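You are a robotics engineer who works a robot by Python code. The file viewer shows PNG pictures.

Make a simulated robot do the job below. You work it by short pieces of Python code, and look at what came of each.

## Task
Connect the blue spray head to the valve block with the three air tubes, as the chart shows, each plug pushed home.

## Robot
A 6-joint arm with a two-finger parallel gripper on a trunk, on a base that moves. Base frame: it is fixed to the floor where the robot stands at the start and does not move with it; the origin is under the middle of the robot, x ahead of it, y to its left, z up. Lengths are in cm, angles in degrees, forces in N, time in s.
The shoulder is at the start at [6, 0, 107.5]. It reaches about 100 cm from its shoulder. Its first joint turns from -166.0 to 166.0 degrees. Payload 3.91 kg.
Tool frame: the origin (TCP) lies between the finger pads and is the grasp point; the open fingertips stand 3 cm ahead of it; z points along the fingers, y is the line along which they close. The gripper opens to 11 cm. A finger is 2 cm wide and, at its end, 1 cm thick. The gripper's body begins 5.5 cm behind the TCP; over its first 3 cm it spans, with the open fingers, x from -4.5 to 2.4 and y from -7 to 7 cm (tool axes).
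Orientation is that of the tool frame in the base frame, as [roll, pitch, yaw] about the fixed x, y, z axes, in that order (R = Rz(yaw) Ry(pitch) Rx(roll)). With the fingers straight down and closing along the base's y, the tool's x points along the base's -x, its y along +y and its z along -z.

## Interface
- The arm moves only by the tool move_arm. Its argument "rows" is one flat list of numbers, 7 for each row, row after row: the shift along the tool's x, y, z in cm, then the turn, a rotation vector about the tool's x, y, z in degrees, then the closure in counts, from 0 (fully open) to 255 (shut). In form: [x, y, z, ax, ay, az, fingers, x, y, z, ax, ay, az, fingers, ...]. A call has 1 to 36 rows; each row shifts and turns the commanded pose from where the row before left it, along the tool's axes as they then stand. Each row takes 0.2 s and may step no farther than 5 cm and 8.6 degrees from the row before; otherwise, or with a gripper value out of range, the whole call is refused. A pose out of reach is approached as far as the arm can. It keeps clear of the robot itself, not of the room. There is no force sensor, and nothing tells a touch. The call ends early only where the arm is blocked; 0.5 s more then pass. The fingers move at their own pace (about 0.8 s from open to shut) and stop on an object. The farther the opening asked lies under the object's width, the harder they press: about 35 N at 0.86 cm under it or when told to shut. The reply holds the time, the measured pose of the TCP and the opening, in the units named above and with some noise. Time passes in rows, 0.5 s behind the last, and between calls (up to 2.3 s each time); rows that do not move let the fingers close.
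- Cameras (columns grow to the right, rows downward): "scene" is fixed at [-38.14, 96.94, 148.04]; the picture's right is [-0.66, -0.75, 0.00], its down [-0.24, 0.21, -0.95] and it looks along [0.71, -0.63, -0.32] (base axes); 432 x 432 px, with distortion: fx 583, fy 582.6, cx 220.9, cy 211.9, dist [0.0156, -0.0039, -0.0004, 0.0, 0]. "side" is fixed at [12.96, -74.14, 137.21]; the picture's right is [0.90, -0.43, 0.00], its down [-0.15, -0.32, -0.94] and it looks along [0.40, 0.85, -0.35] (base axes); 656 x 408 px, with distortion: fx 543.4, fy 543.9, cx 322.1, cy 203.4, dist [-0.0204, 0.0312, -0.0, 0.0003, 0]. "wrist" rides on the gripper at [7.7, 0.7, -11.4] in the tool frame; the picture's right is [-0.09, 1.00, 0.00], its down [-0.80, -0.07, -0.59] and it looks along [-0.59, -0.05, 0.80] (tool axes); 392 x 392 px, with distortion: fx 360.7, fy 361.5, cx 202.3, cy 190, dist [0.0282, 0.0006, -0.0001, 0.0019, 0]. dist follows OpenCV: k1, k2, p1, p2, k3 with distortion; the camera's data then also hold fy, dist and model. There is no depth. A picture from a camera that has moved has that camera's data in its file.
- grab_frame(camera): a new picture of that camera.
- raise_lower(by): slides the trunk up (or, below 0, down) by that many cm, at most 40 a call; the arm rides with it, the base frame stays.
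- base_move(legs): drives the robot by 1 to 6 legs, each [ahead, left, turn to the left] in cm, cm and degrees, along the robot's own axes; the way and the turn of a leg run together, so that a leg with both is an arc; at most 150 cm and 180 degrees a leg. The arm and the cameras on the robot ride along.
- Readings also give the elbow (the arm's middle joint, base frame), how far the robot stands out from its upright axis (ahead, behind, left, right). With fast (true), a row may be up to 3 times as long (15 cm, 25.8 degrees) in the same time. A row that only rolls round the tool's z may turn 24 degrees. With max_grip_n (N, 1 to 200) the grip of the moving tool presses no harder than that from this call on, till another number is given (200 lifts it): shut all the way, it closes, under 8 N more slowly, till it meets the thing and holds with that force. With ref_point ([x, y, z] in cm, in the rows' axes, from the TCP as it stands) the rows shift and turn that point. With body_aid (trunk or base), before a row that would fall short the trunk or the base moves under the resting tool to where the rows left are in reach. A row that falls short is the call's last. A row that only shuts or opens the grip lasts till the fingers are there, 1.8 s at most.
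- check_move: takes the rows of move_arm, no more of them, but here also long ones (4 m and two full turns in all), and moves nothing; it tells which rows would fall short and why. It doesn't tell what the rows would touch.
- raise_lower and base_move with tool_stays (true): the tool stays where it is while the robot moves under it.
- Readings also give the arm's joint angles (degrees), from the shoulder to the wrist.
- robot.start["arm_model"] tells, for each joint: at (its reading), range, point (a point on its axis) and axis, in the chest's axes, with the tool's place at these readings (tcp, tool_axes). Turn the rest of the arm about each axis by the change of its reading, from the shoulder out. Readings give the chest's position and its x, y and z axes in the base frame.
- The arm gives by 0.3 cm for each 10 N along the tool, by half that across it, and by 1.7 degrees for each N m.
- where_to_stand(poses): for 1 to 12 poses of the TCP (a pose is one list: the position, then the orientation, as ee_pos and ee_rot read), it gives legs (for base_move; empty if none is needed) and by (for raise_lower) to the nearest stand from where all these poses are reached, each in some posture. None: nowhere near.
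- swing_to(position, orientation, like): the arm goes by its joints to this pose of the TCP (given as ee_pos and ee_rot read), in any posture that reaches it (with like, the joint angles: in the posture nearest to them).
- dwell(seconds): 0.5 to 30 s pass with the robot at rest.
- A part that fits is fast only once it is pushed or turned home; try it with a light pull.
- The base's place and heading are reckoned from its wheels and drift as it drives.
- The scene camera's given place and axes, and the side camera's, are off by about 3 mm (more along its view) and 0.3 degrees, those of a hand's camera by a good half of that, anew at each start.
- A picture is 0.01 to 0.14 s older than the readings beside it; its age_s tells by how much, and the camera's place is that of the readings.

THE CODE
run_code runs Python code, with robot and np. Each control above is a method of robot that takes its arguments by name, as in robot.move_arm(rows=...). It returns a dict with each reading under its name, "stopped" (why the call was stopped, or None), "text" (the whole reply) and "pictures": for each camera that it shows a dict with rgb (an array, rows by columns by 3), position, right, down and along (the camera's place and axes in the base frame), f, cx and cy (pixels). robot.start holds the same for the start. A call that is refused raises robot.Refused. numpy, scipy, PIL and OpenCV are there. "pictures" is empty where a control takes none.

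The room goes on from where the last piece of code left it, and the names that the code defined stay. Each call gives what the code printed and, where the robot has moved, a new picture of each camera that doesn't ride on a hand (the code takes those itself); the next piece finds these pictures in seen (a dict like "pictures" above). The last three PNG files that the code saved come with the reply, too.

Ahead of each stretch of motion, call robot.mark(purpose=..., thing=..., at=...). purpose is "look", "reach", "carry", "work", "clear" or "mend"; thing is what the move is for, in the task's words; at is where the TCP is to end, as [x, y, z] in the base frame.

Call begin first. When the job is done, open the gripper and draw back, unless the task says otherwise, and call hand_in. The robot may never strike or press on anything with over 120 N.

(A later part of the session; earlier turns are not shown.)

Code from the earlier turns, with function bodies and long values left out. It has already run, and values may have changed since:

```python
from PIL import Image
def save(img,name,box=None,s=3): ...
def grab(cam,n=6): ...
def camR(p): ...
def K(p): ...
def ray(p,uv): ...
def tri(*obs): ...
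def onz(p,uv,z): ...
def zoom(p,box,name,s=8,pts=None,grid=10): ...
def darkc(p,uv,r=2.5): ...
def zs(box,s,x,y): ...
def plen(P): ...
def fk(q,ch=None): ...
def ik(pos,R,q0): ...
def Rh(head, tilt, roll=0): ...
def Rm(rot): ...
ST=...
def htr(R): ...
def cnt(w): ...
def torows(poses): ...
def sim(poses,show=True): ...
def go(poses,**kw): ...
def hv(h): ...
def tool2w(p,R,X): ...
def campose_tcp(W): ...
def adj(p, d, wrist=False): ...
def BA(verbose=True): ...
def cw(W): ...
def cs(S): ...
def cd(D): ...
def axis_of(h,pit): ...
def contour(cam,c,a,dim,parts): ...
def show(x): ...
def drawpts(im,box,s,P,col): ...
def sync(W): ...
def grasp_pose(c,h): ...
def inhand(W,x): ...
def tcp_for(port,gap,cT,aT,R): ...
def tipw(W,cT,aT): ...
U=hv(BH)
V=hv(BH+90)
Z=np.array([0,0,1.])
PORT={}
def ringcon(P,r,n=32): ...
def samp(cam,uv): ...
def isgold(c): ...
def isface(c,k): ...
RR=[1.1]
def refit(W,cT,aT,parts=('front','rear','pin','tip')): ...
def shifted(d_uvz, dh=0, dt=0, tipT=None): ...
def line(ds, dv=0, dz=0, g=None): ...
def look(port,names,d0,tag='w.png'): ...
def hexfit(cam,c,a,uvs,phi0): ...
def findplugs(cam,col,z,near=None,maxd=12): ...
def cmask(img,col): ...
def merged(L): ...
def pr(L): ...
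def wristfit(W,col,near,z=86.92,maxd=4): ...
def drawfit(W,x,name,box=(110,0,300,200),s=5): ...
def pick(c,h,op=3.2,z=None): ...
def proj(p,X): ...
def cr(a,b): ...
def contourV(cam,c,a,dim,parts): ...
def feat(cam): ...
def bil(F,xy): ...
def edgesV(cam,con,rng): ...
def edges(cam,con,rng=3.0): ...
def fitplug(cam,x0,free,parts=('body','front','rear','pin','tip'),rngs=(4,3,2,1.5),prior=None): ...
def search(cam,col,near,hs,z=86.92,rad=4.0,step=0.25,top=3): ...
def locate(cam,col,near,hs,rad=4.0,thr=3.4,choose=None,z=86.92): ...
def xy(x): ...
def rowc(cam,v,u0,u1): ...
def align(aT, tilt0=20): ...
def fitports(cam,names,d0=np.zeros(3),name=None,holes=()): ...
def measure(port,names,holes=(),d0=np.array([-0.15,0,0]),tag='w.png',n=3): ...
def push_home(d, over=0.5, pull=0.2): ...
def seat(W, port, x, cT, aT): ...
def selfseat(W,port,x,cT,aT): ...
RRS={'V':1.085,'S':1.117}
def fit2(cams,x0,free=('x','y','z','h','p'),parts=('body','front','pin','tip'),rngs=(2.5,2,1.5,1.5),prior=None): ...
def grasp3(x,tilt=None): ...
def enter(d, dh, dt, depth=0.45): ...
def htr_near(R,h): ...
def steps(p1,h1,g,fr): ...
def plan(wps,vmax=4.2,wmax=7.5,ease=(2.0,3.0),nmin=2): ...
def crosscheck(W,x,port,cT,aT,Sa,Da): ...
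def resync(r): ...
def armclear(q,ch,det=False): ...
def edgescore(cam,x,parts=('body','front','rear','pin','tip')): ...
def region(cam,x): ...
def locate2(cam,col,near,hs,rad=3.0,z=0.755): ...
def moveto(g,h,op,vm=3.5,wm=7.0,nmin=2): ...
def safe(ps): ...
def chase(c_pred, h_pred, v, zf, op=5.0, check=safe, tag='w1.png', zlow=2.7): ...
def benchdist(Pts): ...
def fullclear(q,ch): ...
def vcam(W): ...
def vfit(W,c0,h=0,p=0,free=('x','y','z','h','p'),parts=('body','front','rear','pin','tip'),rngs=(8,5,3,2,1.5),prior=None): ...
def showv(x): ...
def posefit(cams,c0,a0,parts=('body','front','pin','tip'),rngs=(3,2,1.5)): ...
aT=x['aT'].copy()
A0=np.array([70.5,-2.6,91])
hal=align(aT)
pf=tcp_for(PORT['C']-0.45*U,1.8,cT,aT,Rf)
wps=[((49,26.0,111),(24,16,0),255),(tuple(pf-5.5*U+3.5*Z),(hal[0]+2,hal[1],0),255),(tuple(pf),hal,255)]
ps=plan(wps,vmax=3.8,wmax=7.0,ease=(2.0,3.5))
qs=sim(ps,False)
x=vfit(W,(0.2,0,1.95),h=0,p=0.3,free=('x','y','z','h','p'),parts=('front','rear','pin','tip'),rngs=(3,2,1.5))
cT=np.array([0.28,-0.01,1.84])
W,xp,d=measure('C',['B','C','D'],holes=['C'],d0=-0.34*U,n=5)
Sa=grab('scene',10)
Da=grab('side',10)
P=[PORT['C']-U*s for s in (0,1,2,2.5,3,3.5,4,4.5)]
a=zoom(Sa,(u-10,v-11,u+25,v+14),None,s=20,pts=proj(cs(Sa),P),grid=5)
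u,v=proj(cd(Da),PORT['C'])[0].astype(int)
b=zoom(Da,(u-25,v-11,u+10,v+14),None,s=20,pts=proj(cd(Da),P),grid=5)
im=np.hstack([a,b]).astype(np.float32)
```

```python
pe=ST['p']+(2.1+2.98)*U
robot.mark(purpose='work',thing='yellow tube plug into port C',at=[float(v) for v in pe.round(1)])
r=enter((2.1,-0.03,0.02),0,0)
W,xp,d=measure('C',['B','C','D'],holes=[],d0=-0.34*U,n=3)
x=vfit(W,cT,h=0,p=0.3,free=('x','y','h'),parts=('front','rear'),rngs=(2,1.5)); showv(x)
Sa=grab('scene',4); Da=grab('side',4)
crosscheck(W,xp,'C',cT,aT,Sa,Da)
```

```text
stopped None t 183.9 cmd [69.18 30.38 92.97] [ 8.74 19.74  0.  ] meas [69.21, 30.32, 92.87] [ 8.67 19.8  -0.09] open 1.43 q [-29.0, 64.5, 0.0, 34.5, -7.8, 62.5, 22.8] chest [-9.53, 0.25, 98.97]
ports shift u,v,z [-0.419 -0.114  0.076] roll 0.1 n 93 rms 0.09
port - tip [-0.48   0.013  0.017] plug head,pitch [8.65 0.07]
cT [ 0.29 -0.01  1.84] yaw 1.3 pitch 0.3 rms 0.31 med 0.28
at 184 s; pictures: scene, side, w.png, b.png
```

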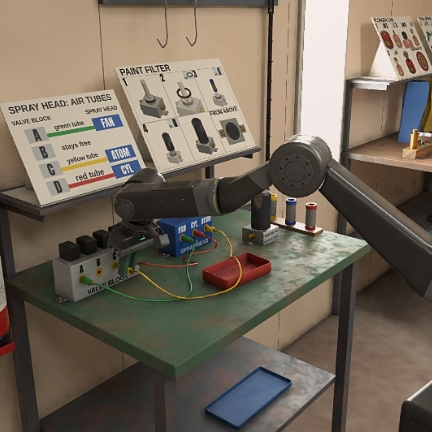

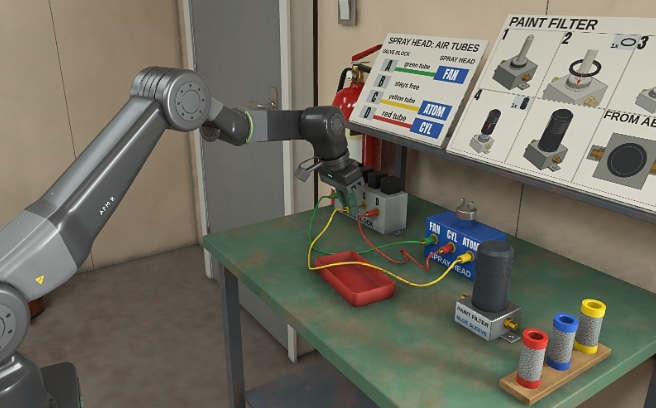

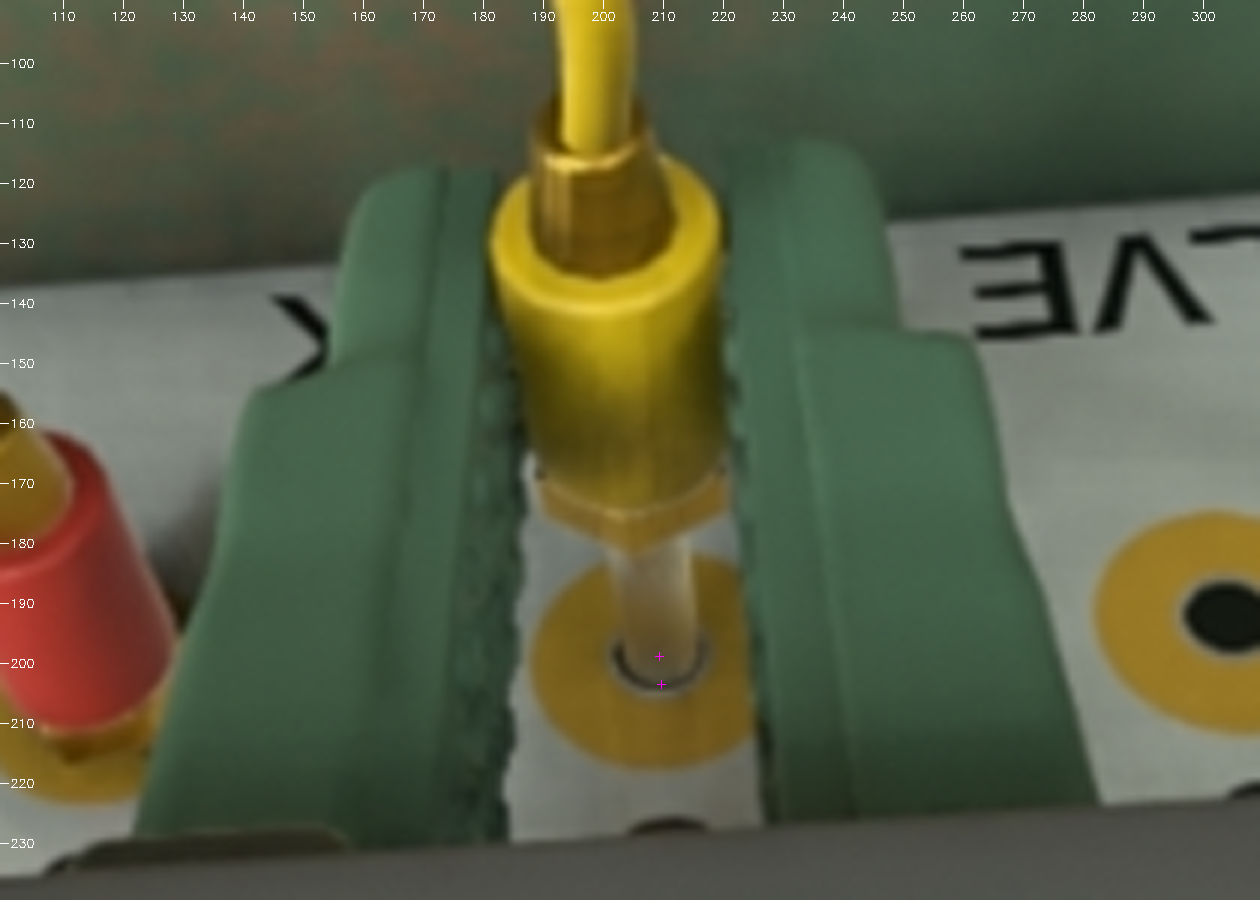

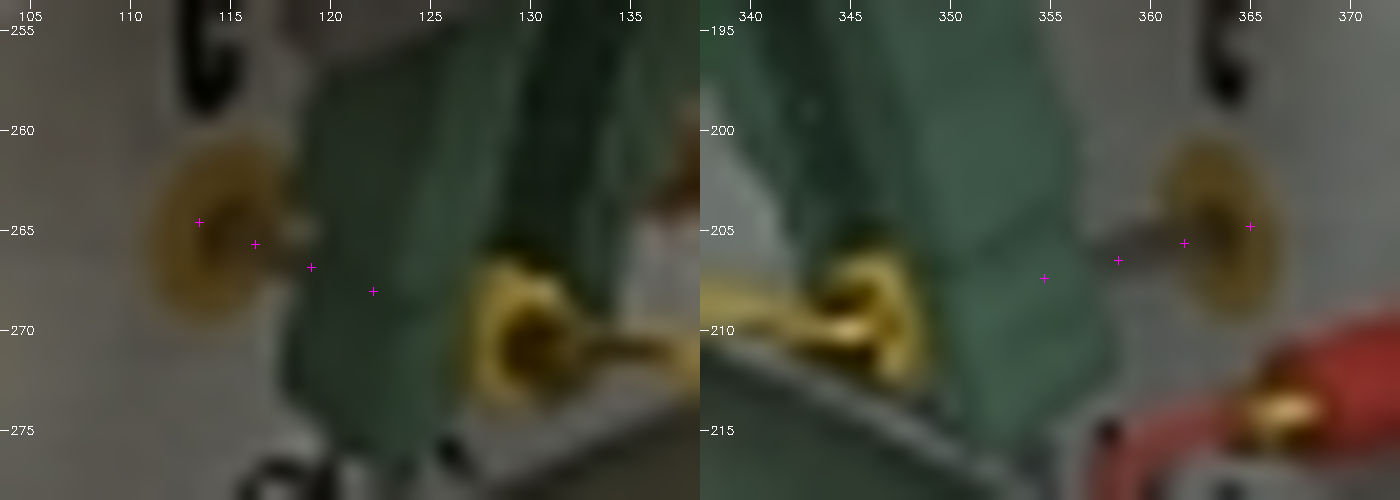

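```python
r=push_home([-0.45,0,0])
W,xp,d=measure('C',['B','C','D'],holes=[],d0=-0.4*U,n=4)
x=vfit(W,cT,h=0,p=0.3,free=('x','y'),parts=('front','rear'),rngs=(3,2,1.5)); showv(x)
print('seat',seat(W,'C',xp,cT,aT),seat(W,'C',xp,x['cT'],aT))
Sa=grab('scene',4); Da=grab('side',4)
crosscheck(W,xp,'C',cT,aT,Sa,Da)
```

```text
stopped None t 185.7 cmd [71.48 30.73 92.97] [ 8.74 19.74  0.  ] meas [71.7, 30.72, 92.87] [ 8.63 19.9  -0.19] open 1.43 q [-28.3, 69.0, 0.0, 25.1, -7.3, 67.1, 21.4] chest [-9.37, 0.26, 98.94]
ports shift u,v,z [-0.322 -0.15  -0.014] roll 0.15 n 83 rms 0.13
port - tip [-3.093  0.033  0.026] plug head,pitch [8.71 0.08]
cT [ 0.16 -0.02  1.88] yaw 0 pitch 0.3 rms 0.71 med 0.55
seat 3.0502256113143225 3.1781112175166983
at 186 s; pictures: scene, side, w.png, b.png
```

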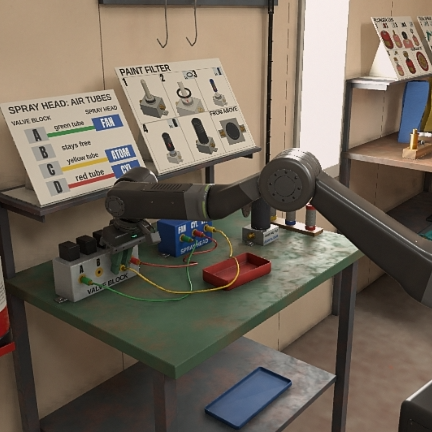

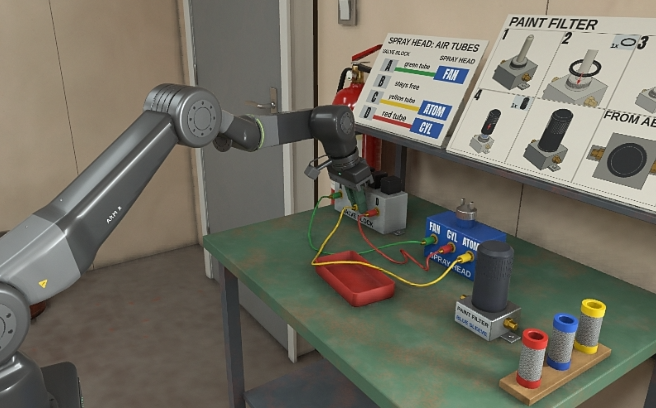

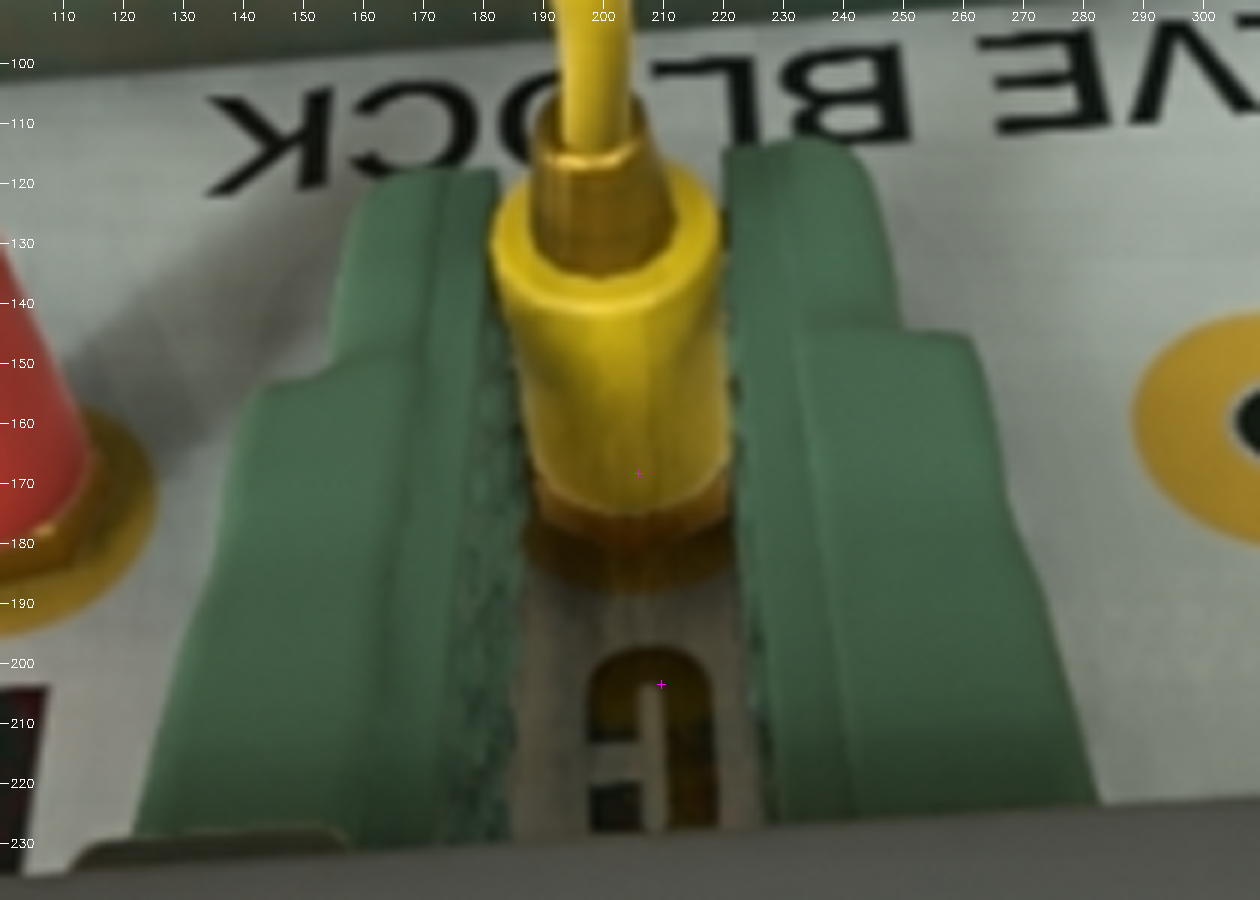

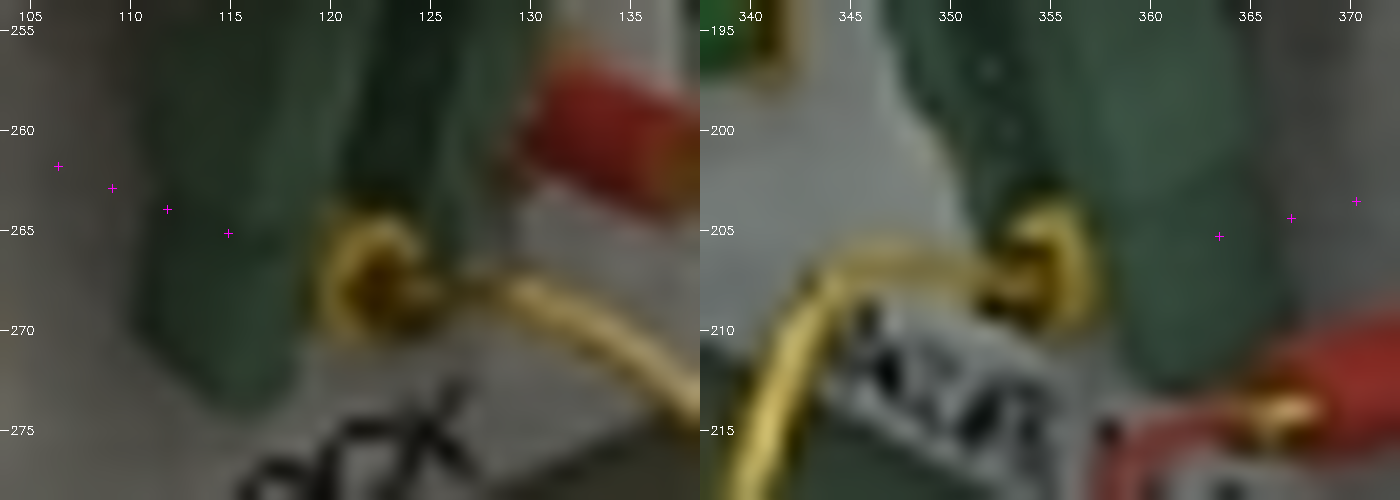

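```python
p0=ST['p']+0.2*U; h0=tuple(htr(ST['R']))
pend=np.array([56.0,23.0,110.0])
robot.mark(purpose='clear',thing='yellow tube plug in port C',at=[float(v) for v in pend])
g3=cnt(3.0)
first=[(ST['p'].copy(),ST['R'],g3)]
g_save=ST['g']; ST['g']=g3
ps=plan([(tuple(p0-1.7*U+3.6*Z),h0,g3),(tuple(p0-6*U+9*Z),h0,cnt(6.5)),(tuple(pend),(h0[0],h0[1]-4,0),0)],vmax=3.8,wmax=7,ease=(2.0,2.5))
ST['g']=g_save
for p,R,g in ps: print(p.round(1),htr(R).round(0),int(g))
print(robot.check_move(rows=torows(first+ps))['text'][:200])
r=go(first+ps)
W=grab('wrist',4); Sa=grab('scene',8); Da=grab('side',8)
Image.fromarray(W['rgb']).resize((980,980),Image.LANCZOS).save('w.png')
zoom(Sa,(45,185,290,320),'s.png',s=6,grid=0); zoom(Da,(300,150,500,320),'d.png',s=6,grid=0)
```

```text
[71.2 30.7 93.9] [ 9. 20.  0.] 185
[70.1 30.5 96.4] [ 9. 20.  0.] 185
[68.  30.2 99.5] [ 9. 20.  0.] 151
[ 65.5  29.8 102.2] [ 9. 20.  0.] 100
[ 62.9  28.7 104.7] [ 9. 19.  0.] 65
[ 60.4  27.  106.9] [ 9. 18.  0.] 36
[ 58.   24.9 108.8] [ 9. 17.  0.] 13
[ 56.5  23.5 109.7] [ 9. 16.  0.] 2
[ 56.  23. 110.] [ 9. 16.  0.] 0
every row is in reach
stopped None t 188.7 cmd [ 56.  23. 110.] [ 8.74 15.74  0.  ] meas [56.0, 23.12, 109.86] [ 8.8 16.1  0. ] open 10.9 q [-28.5, 37.5, 0.0, 55.8, -5.6, 71.6, 20.8] chest [-9.55, 0.29, 98.96]
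at 189 s; pictures: scene, side, w.png, s.png, d.png
```

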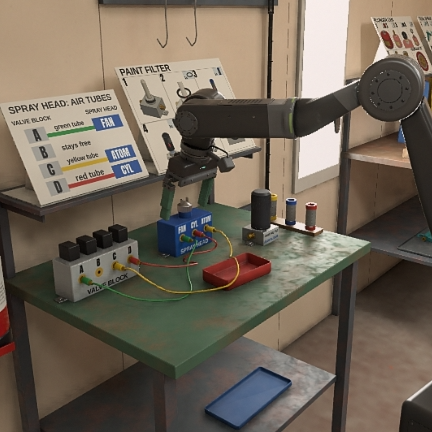

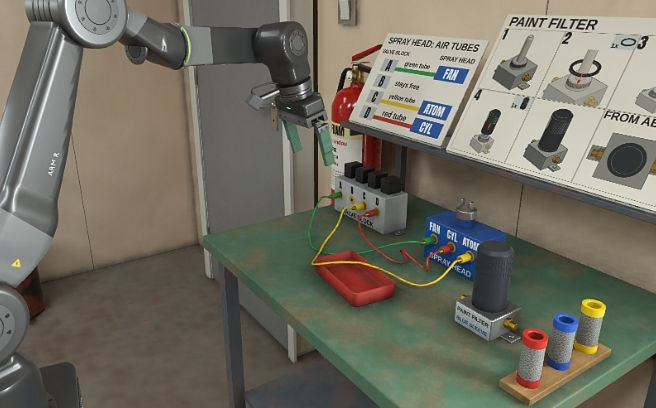

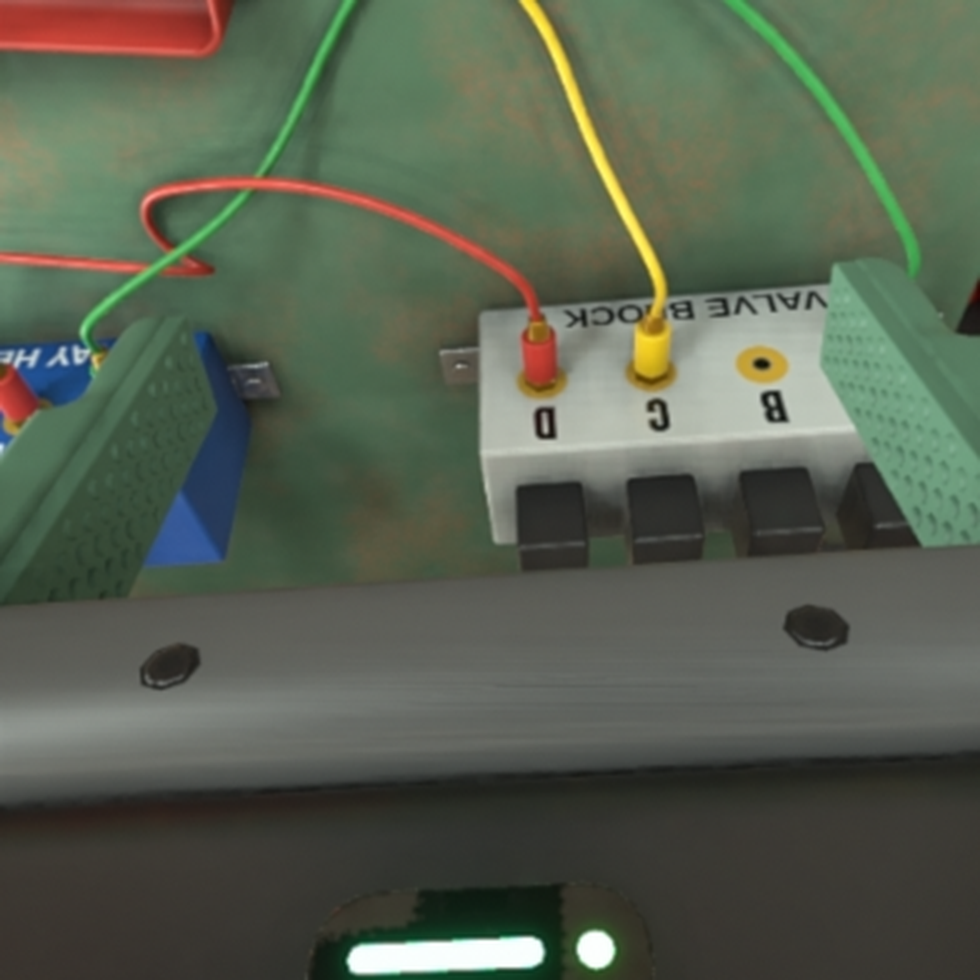

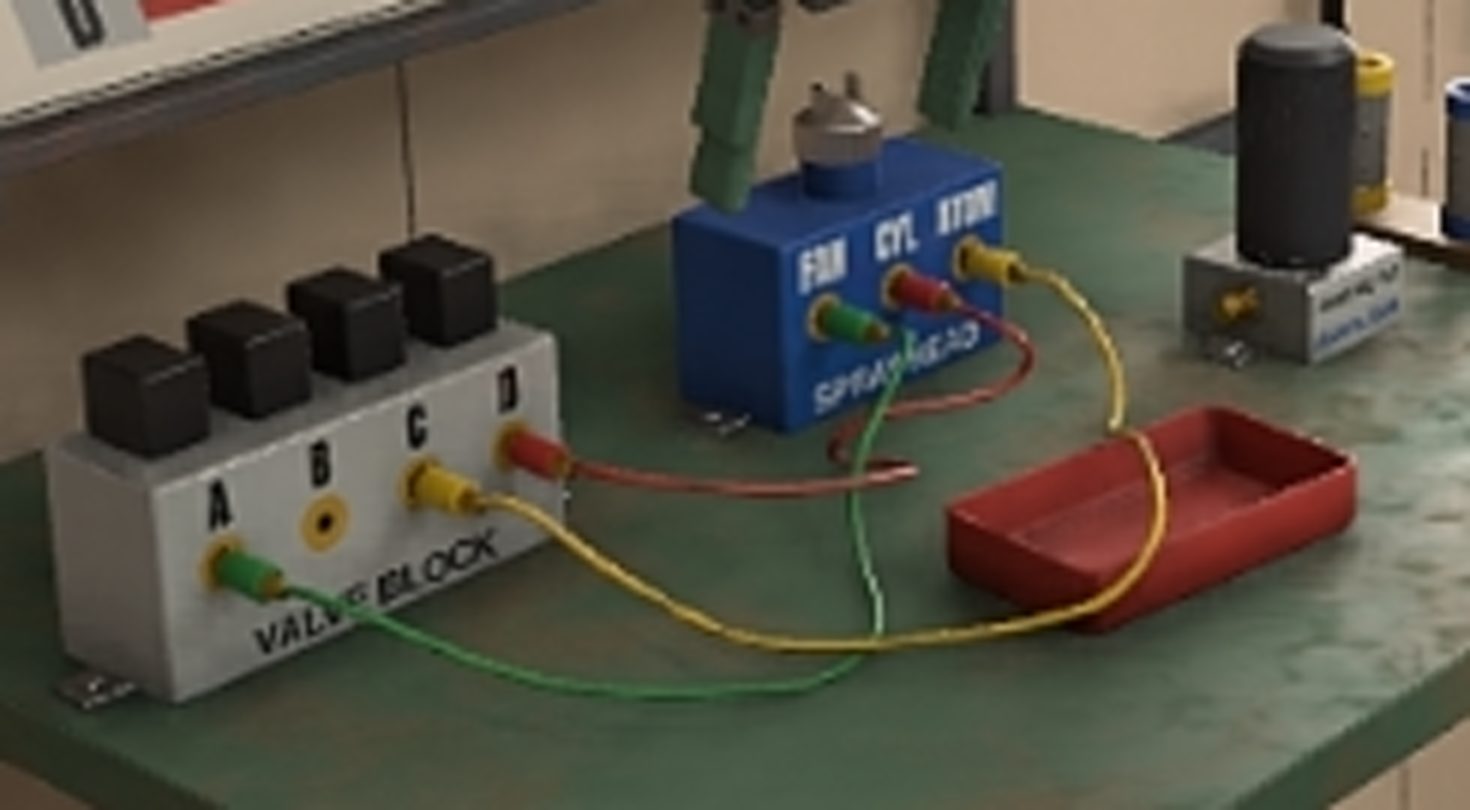

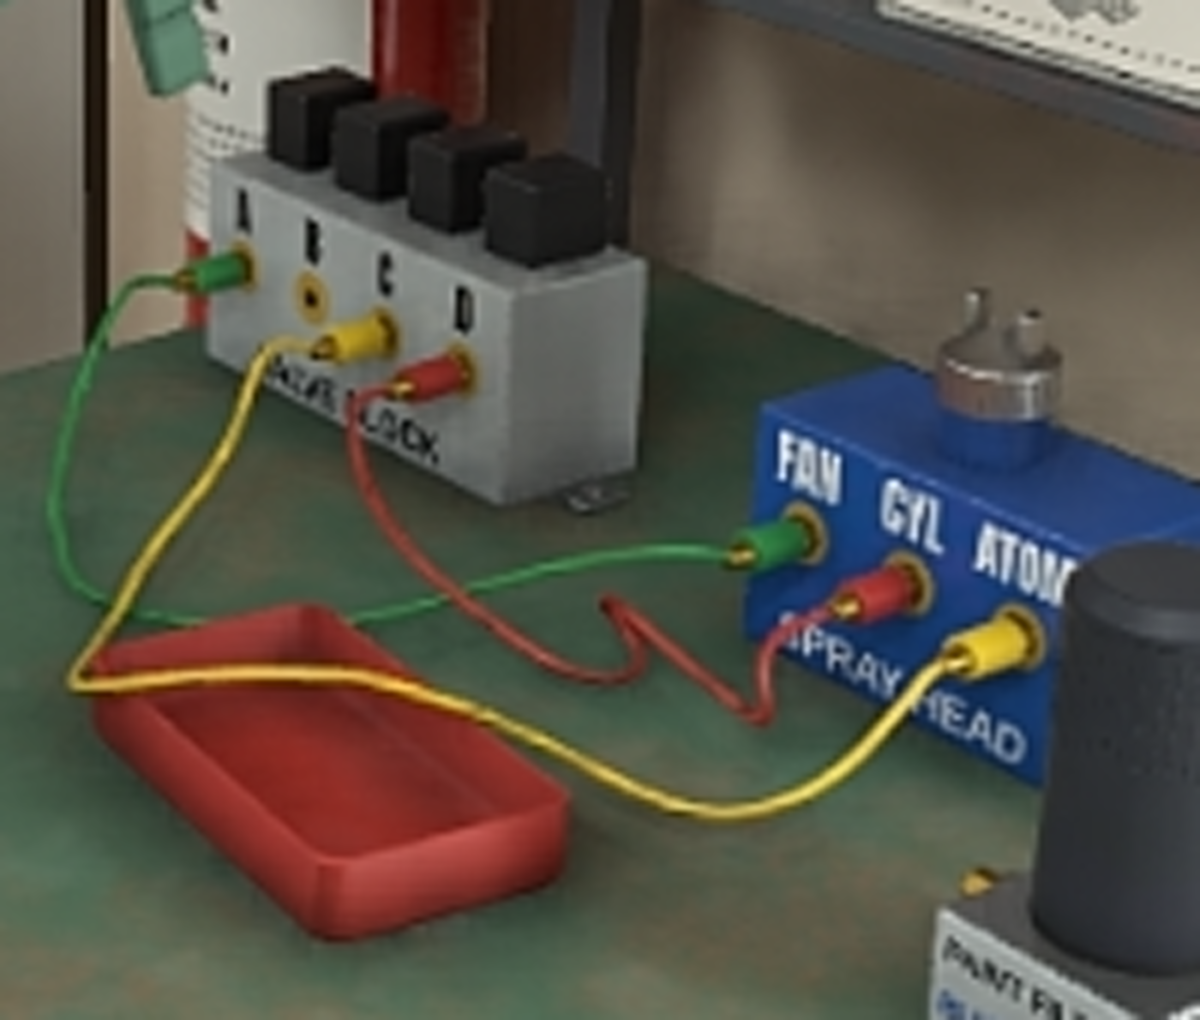

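```python
tiles=[]
for cam,cc,box in ((Da,cd(Da),(-18,-9,8,11)),(Sa,cs(Sa),(-8,-8,18,12))):
    row=[]
    for n in ['A','C','D','FAN','CYL','ATOM']:
        c=PORT[n]-U*(4.75-3.05)
        P=[c+U*s+Z*z for s in (-1.07,1.07) for z in (-0.755,0.755)]
        u,v=proj(cc,PORT[n])[0].astype(int)
        row.append(zoom(cam,(u+box[0],v+box[1],u+box[2],v+box[3]),None,s=18,pts=proj(cc,P),grid=0))
    tiles+= [np.hstack(row[:3]),np.hstack(row[3:])]
Image.fromarray(np.clip(np.vstack(tiles).astype(np.float32)*1.35,0,255).astype(np.uint8)).save('b.png')
s0=robot.start['pictures']
Image.fromarray(np.vstack([zoom(s0['side'],(190,150,656,408),None,s=3,grid=0),zoom(Da,(190,150,656,408),None,s=3,grid=0)])).save('d.png')
Image.fromarray(np.hstack([zoom(s0['scene'],(0,0,432,432),None,s=2,grid=0),zoom(Sa,(0,0,432,432),None,s=2,grid=0)])).save('s.png')
```

```text
at 189 s; pictures: b.png, d.png, s.png
```

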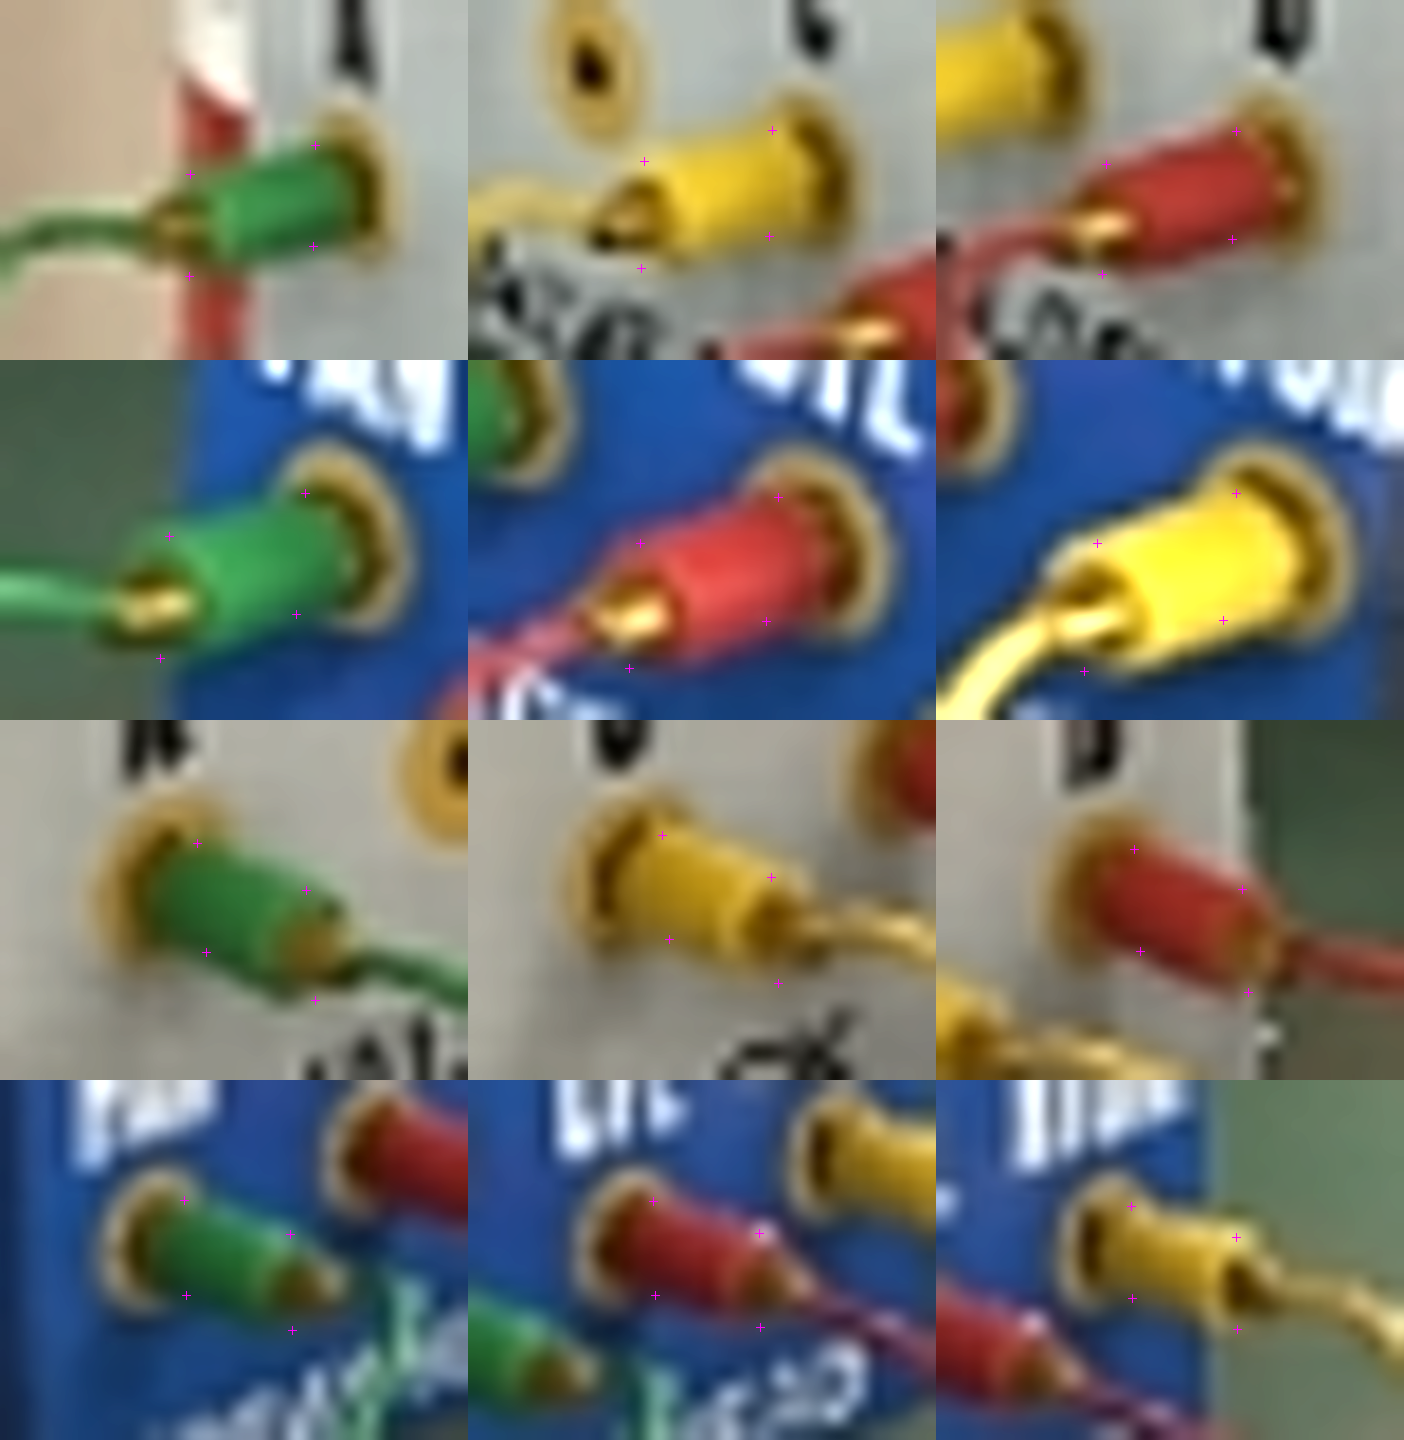

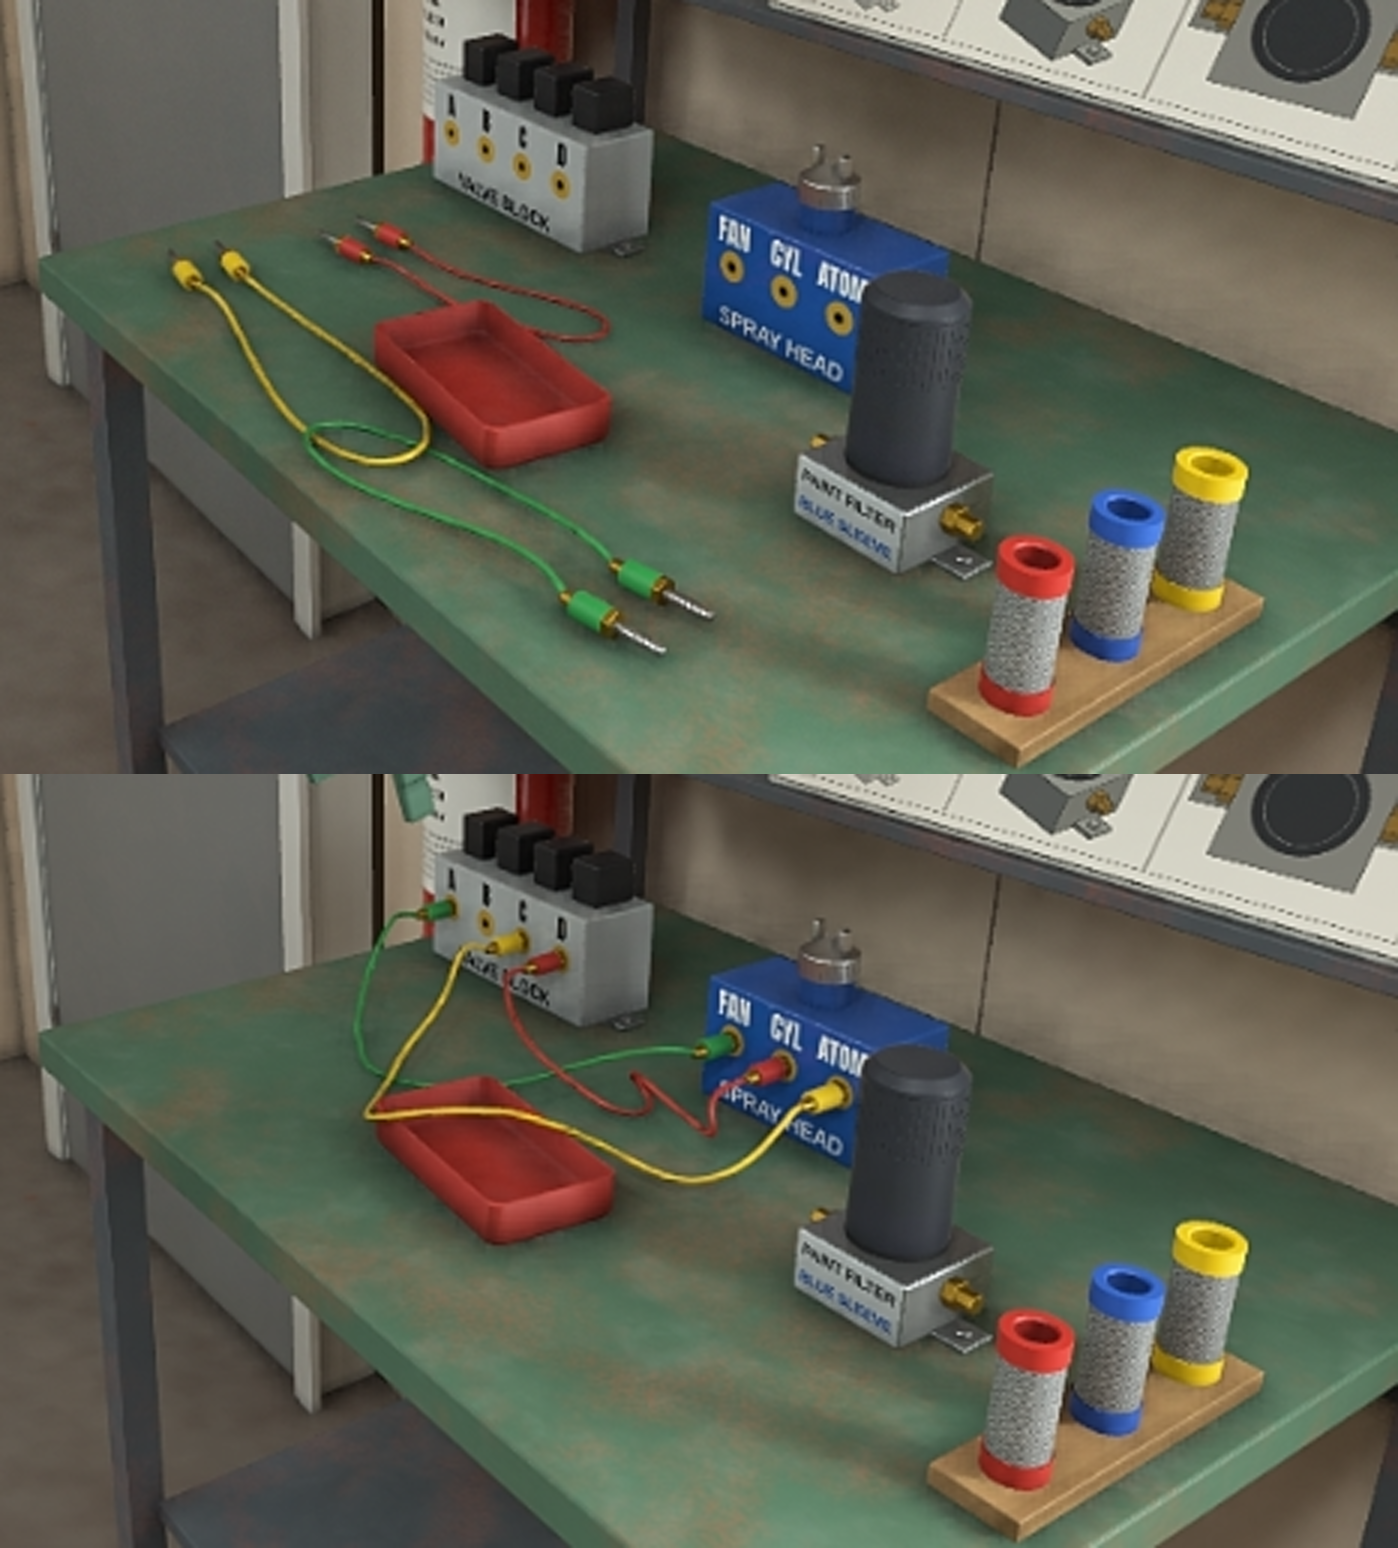

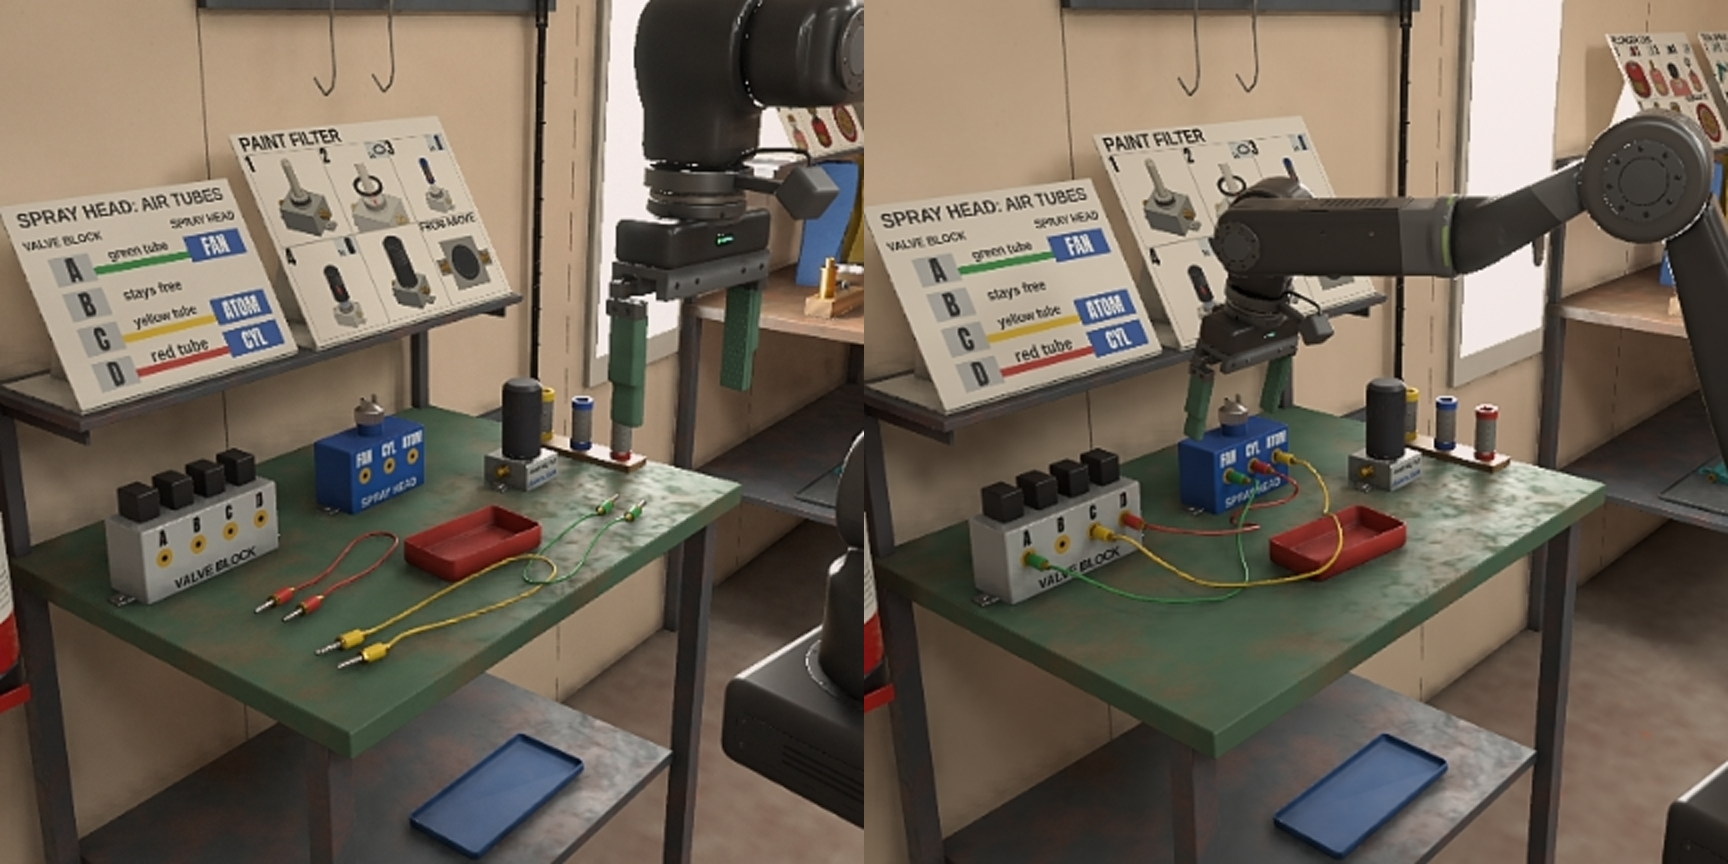

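Request:
hand_in()

```text
Handed in.
```

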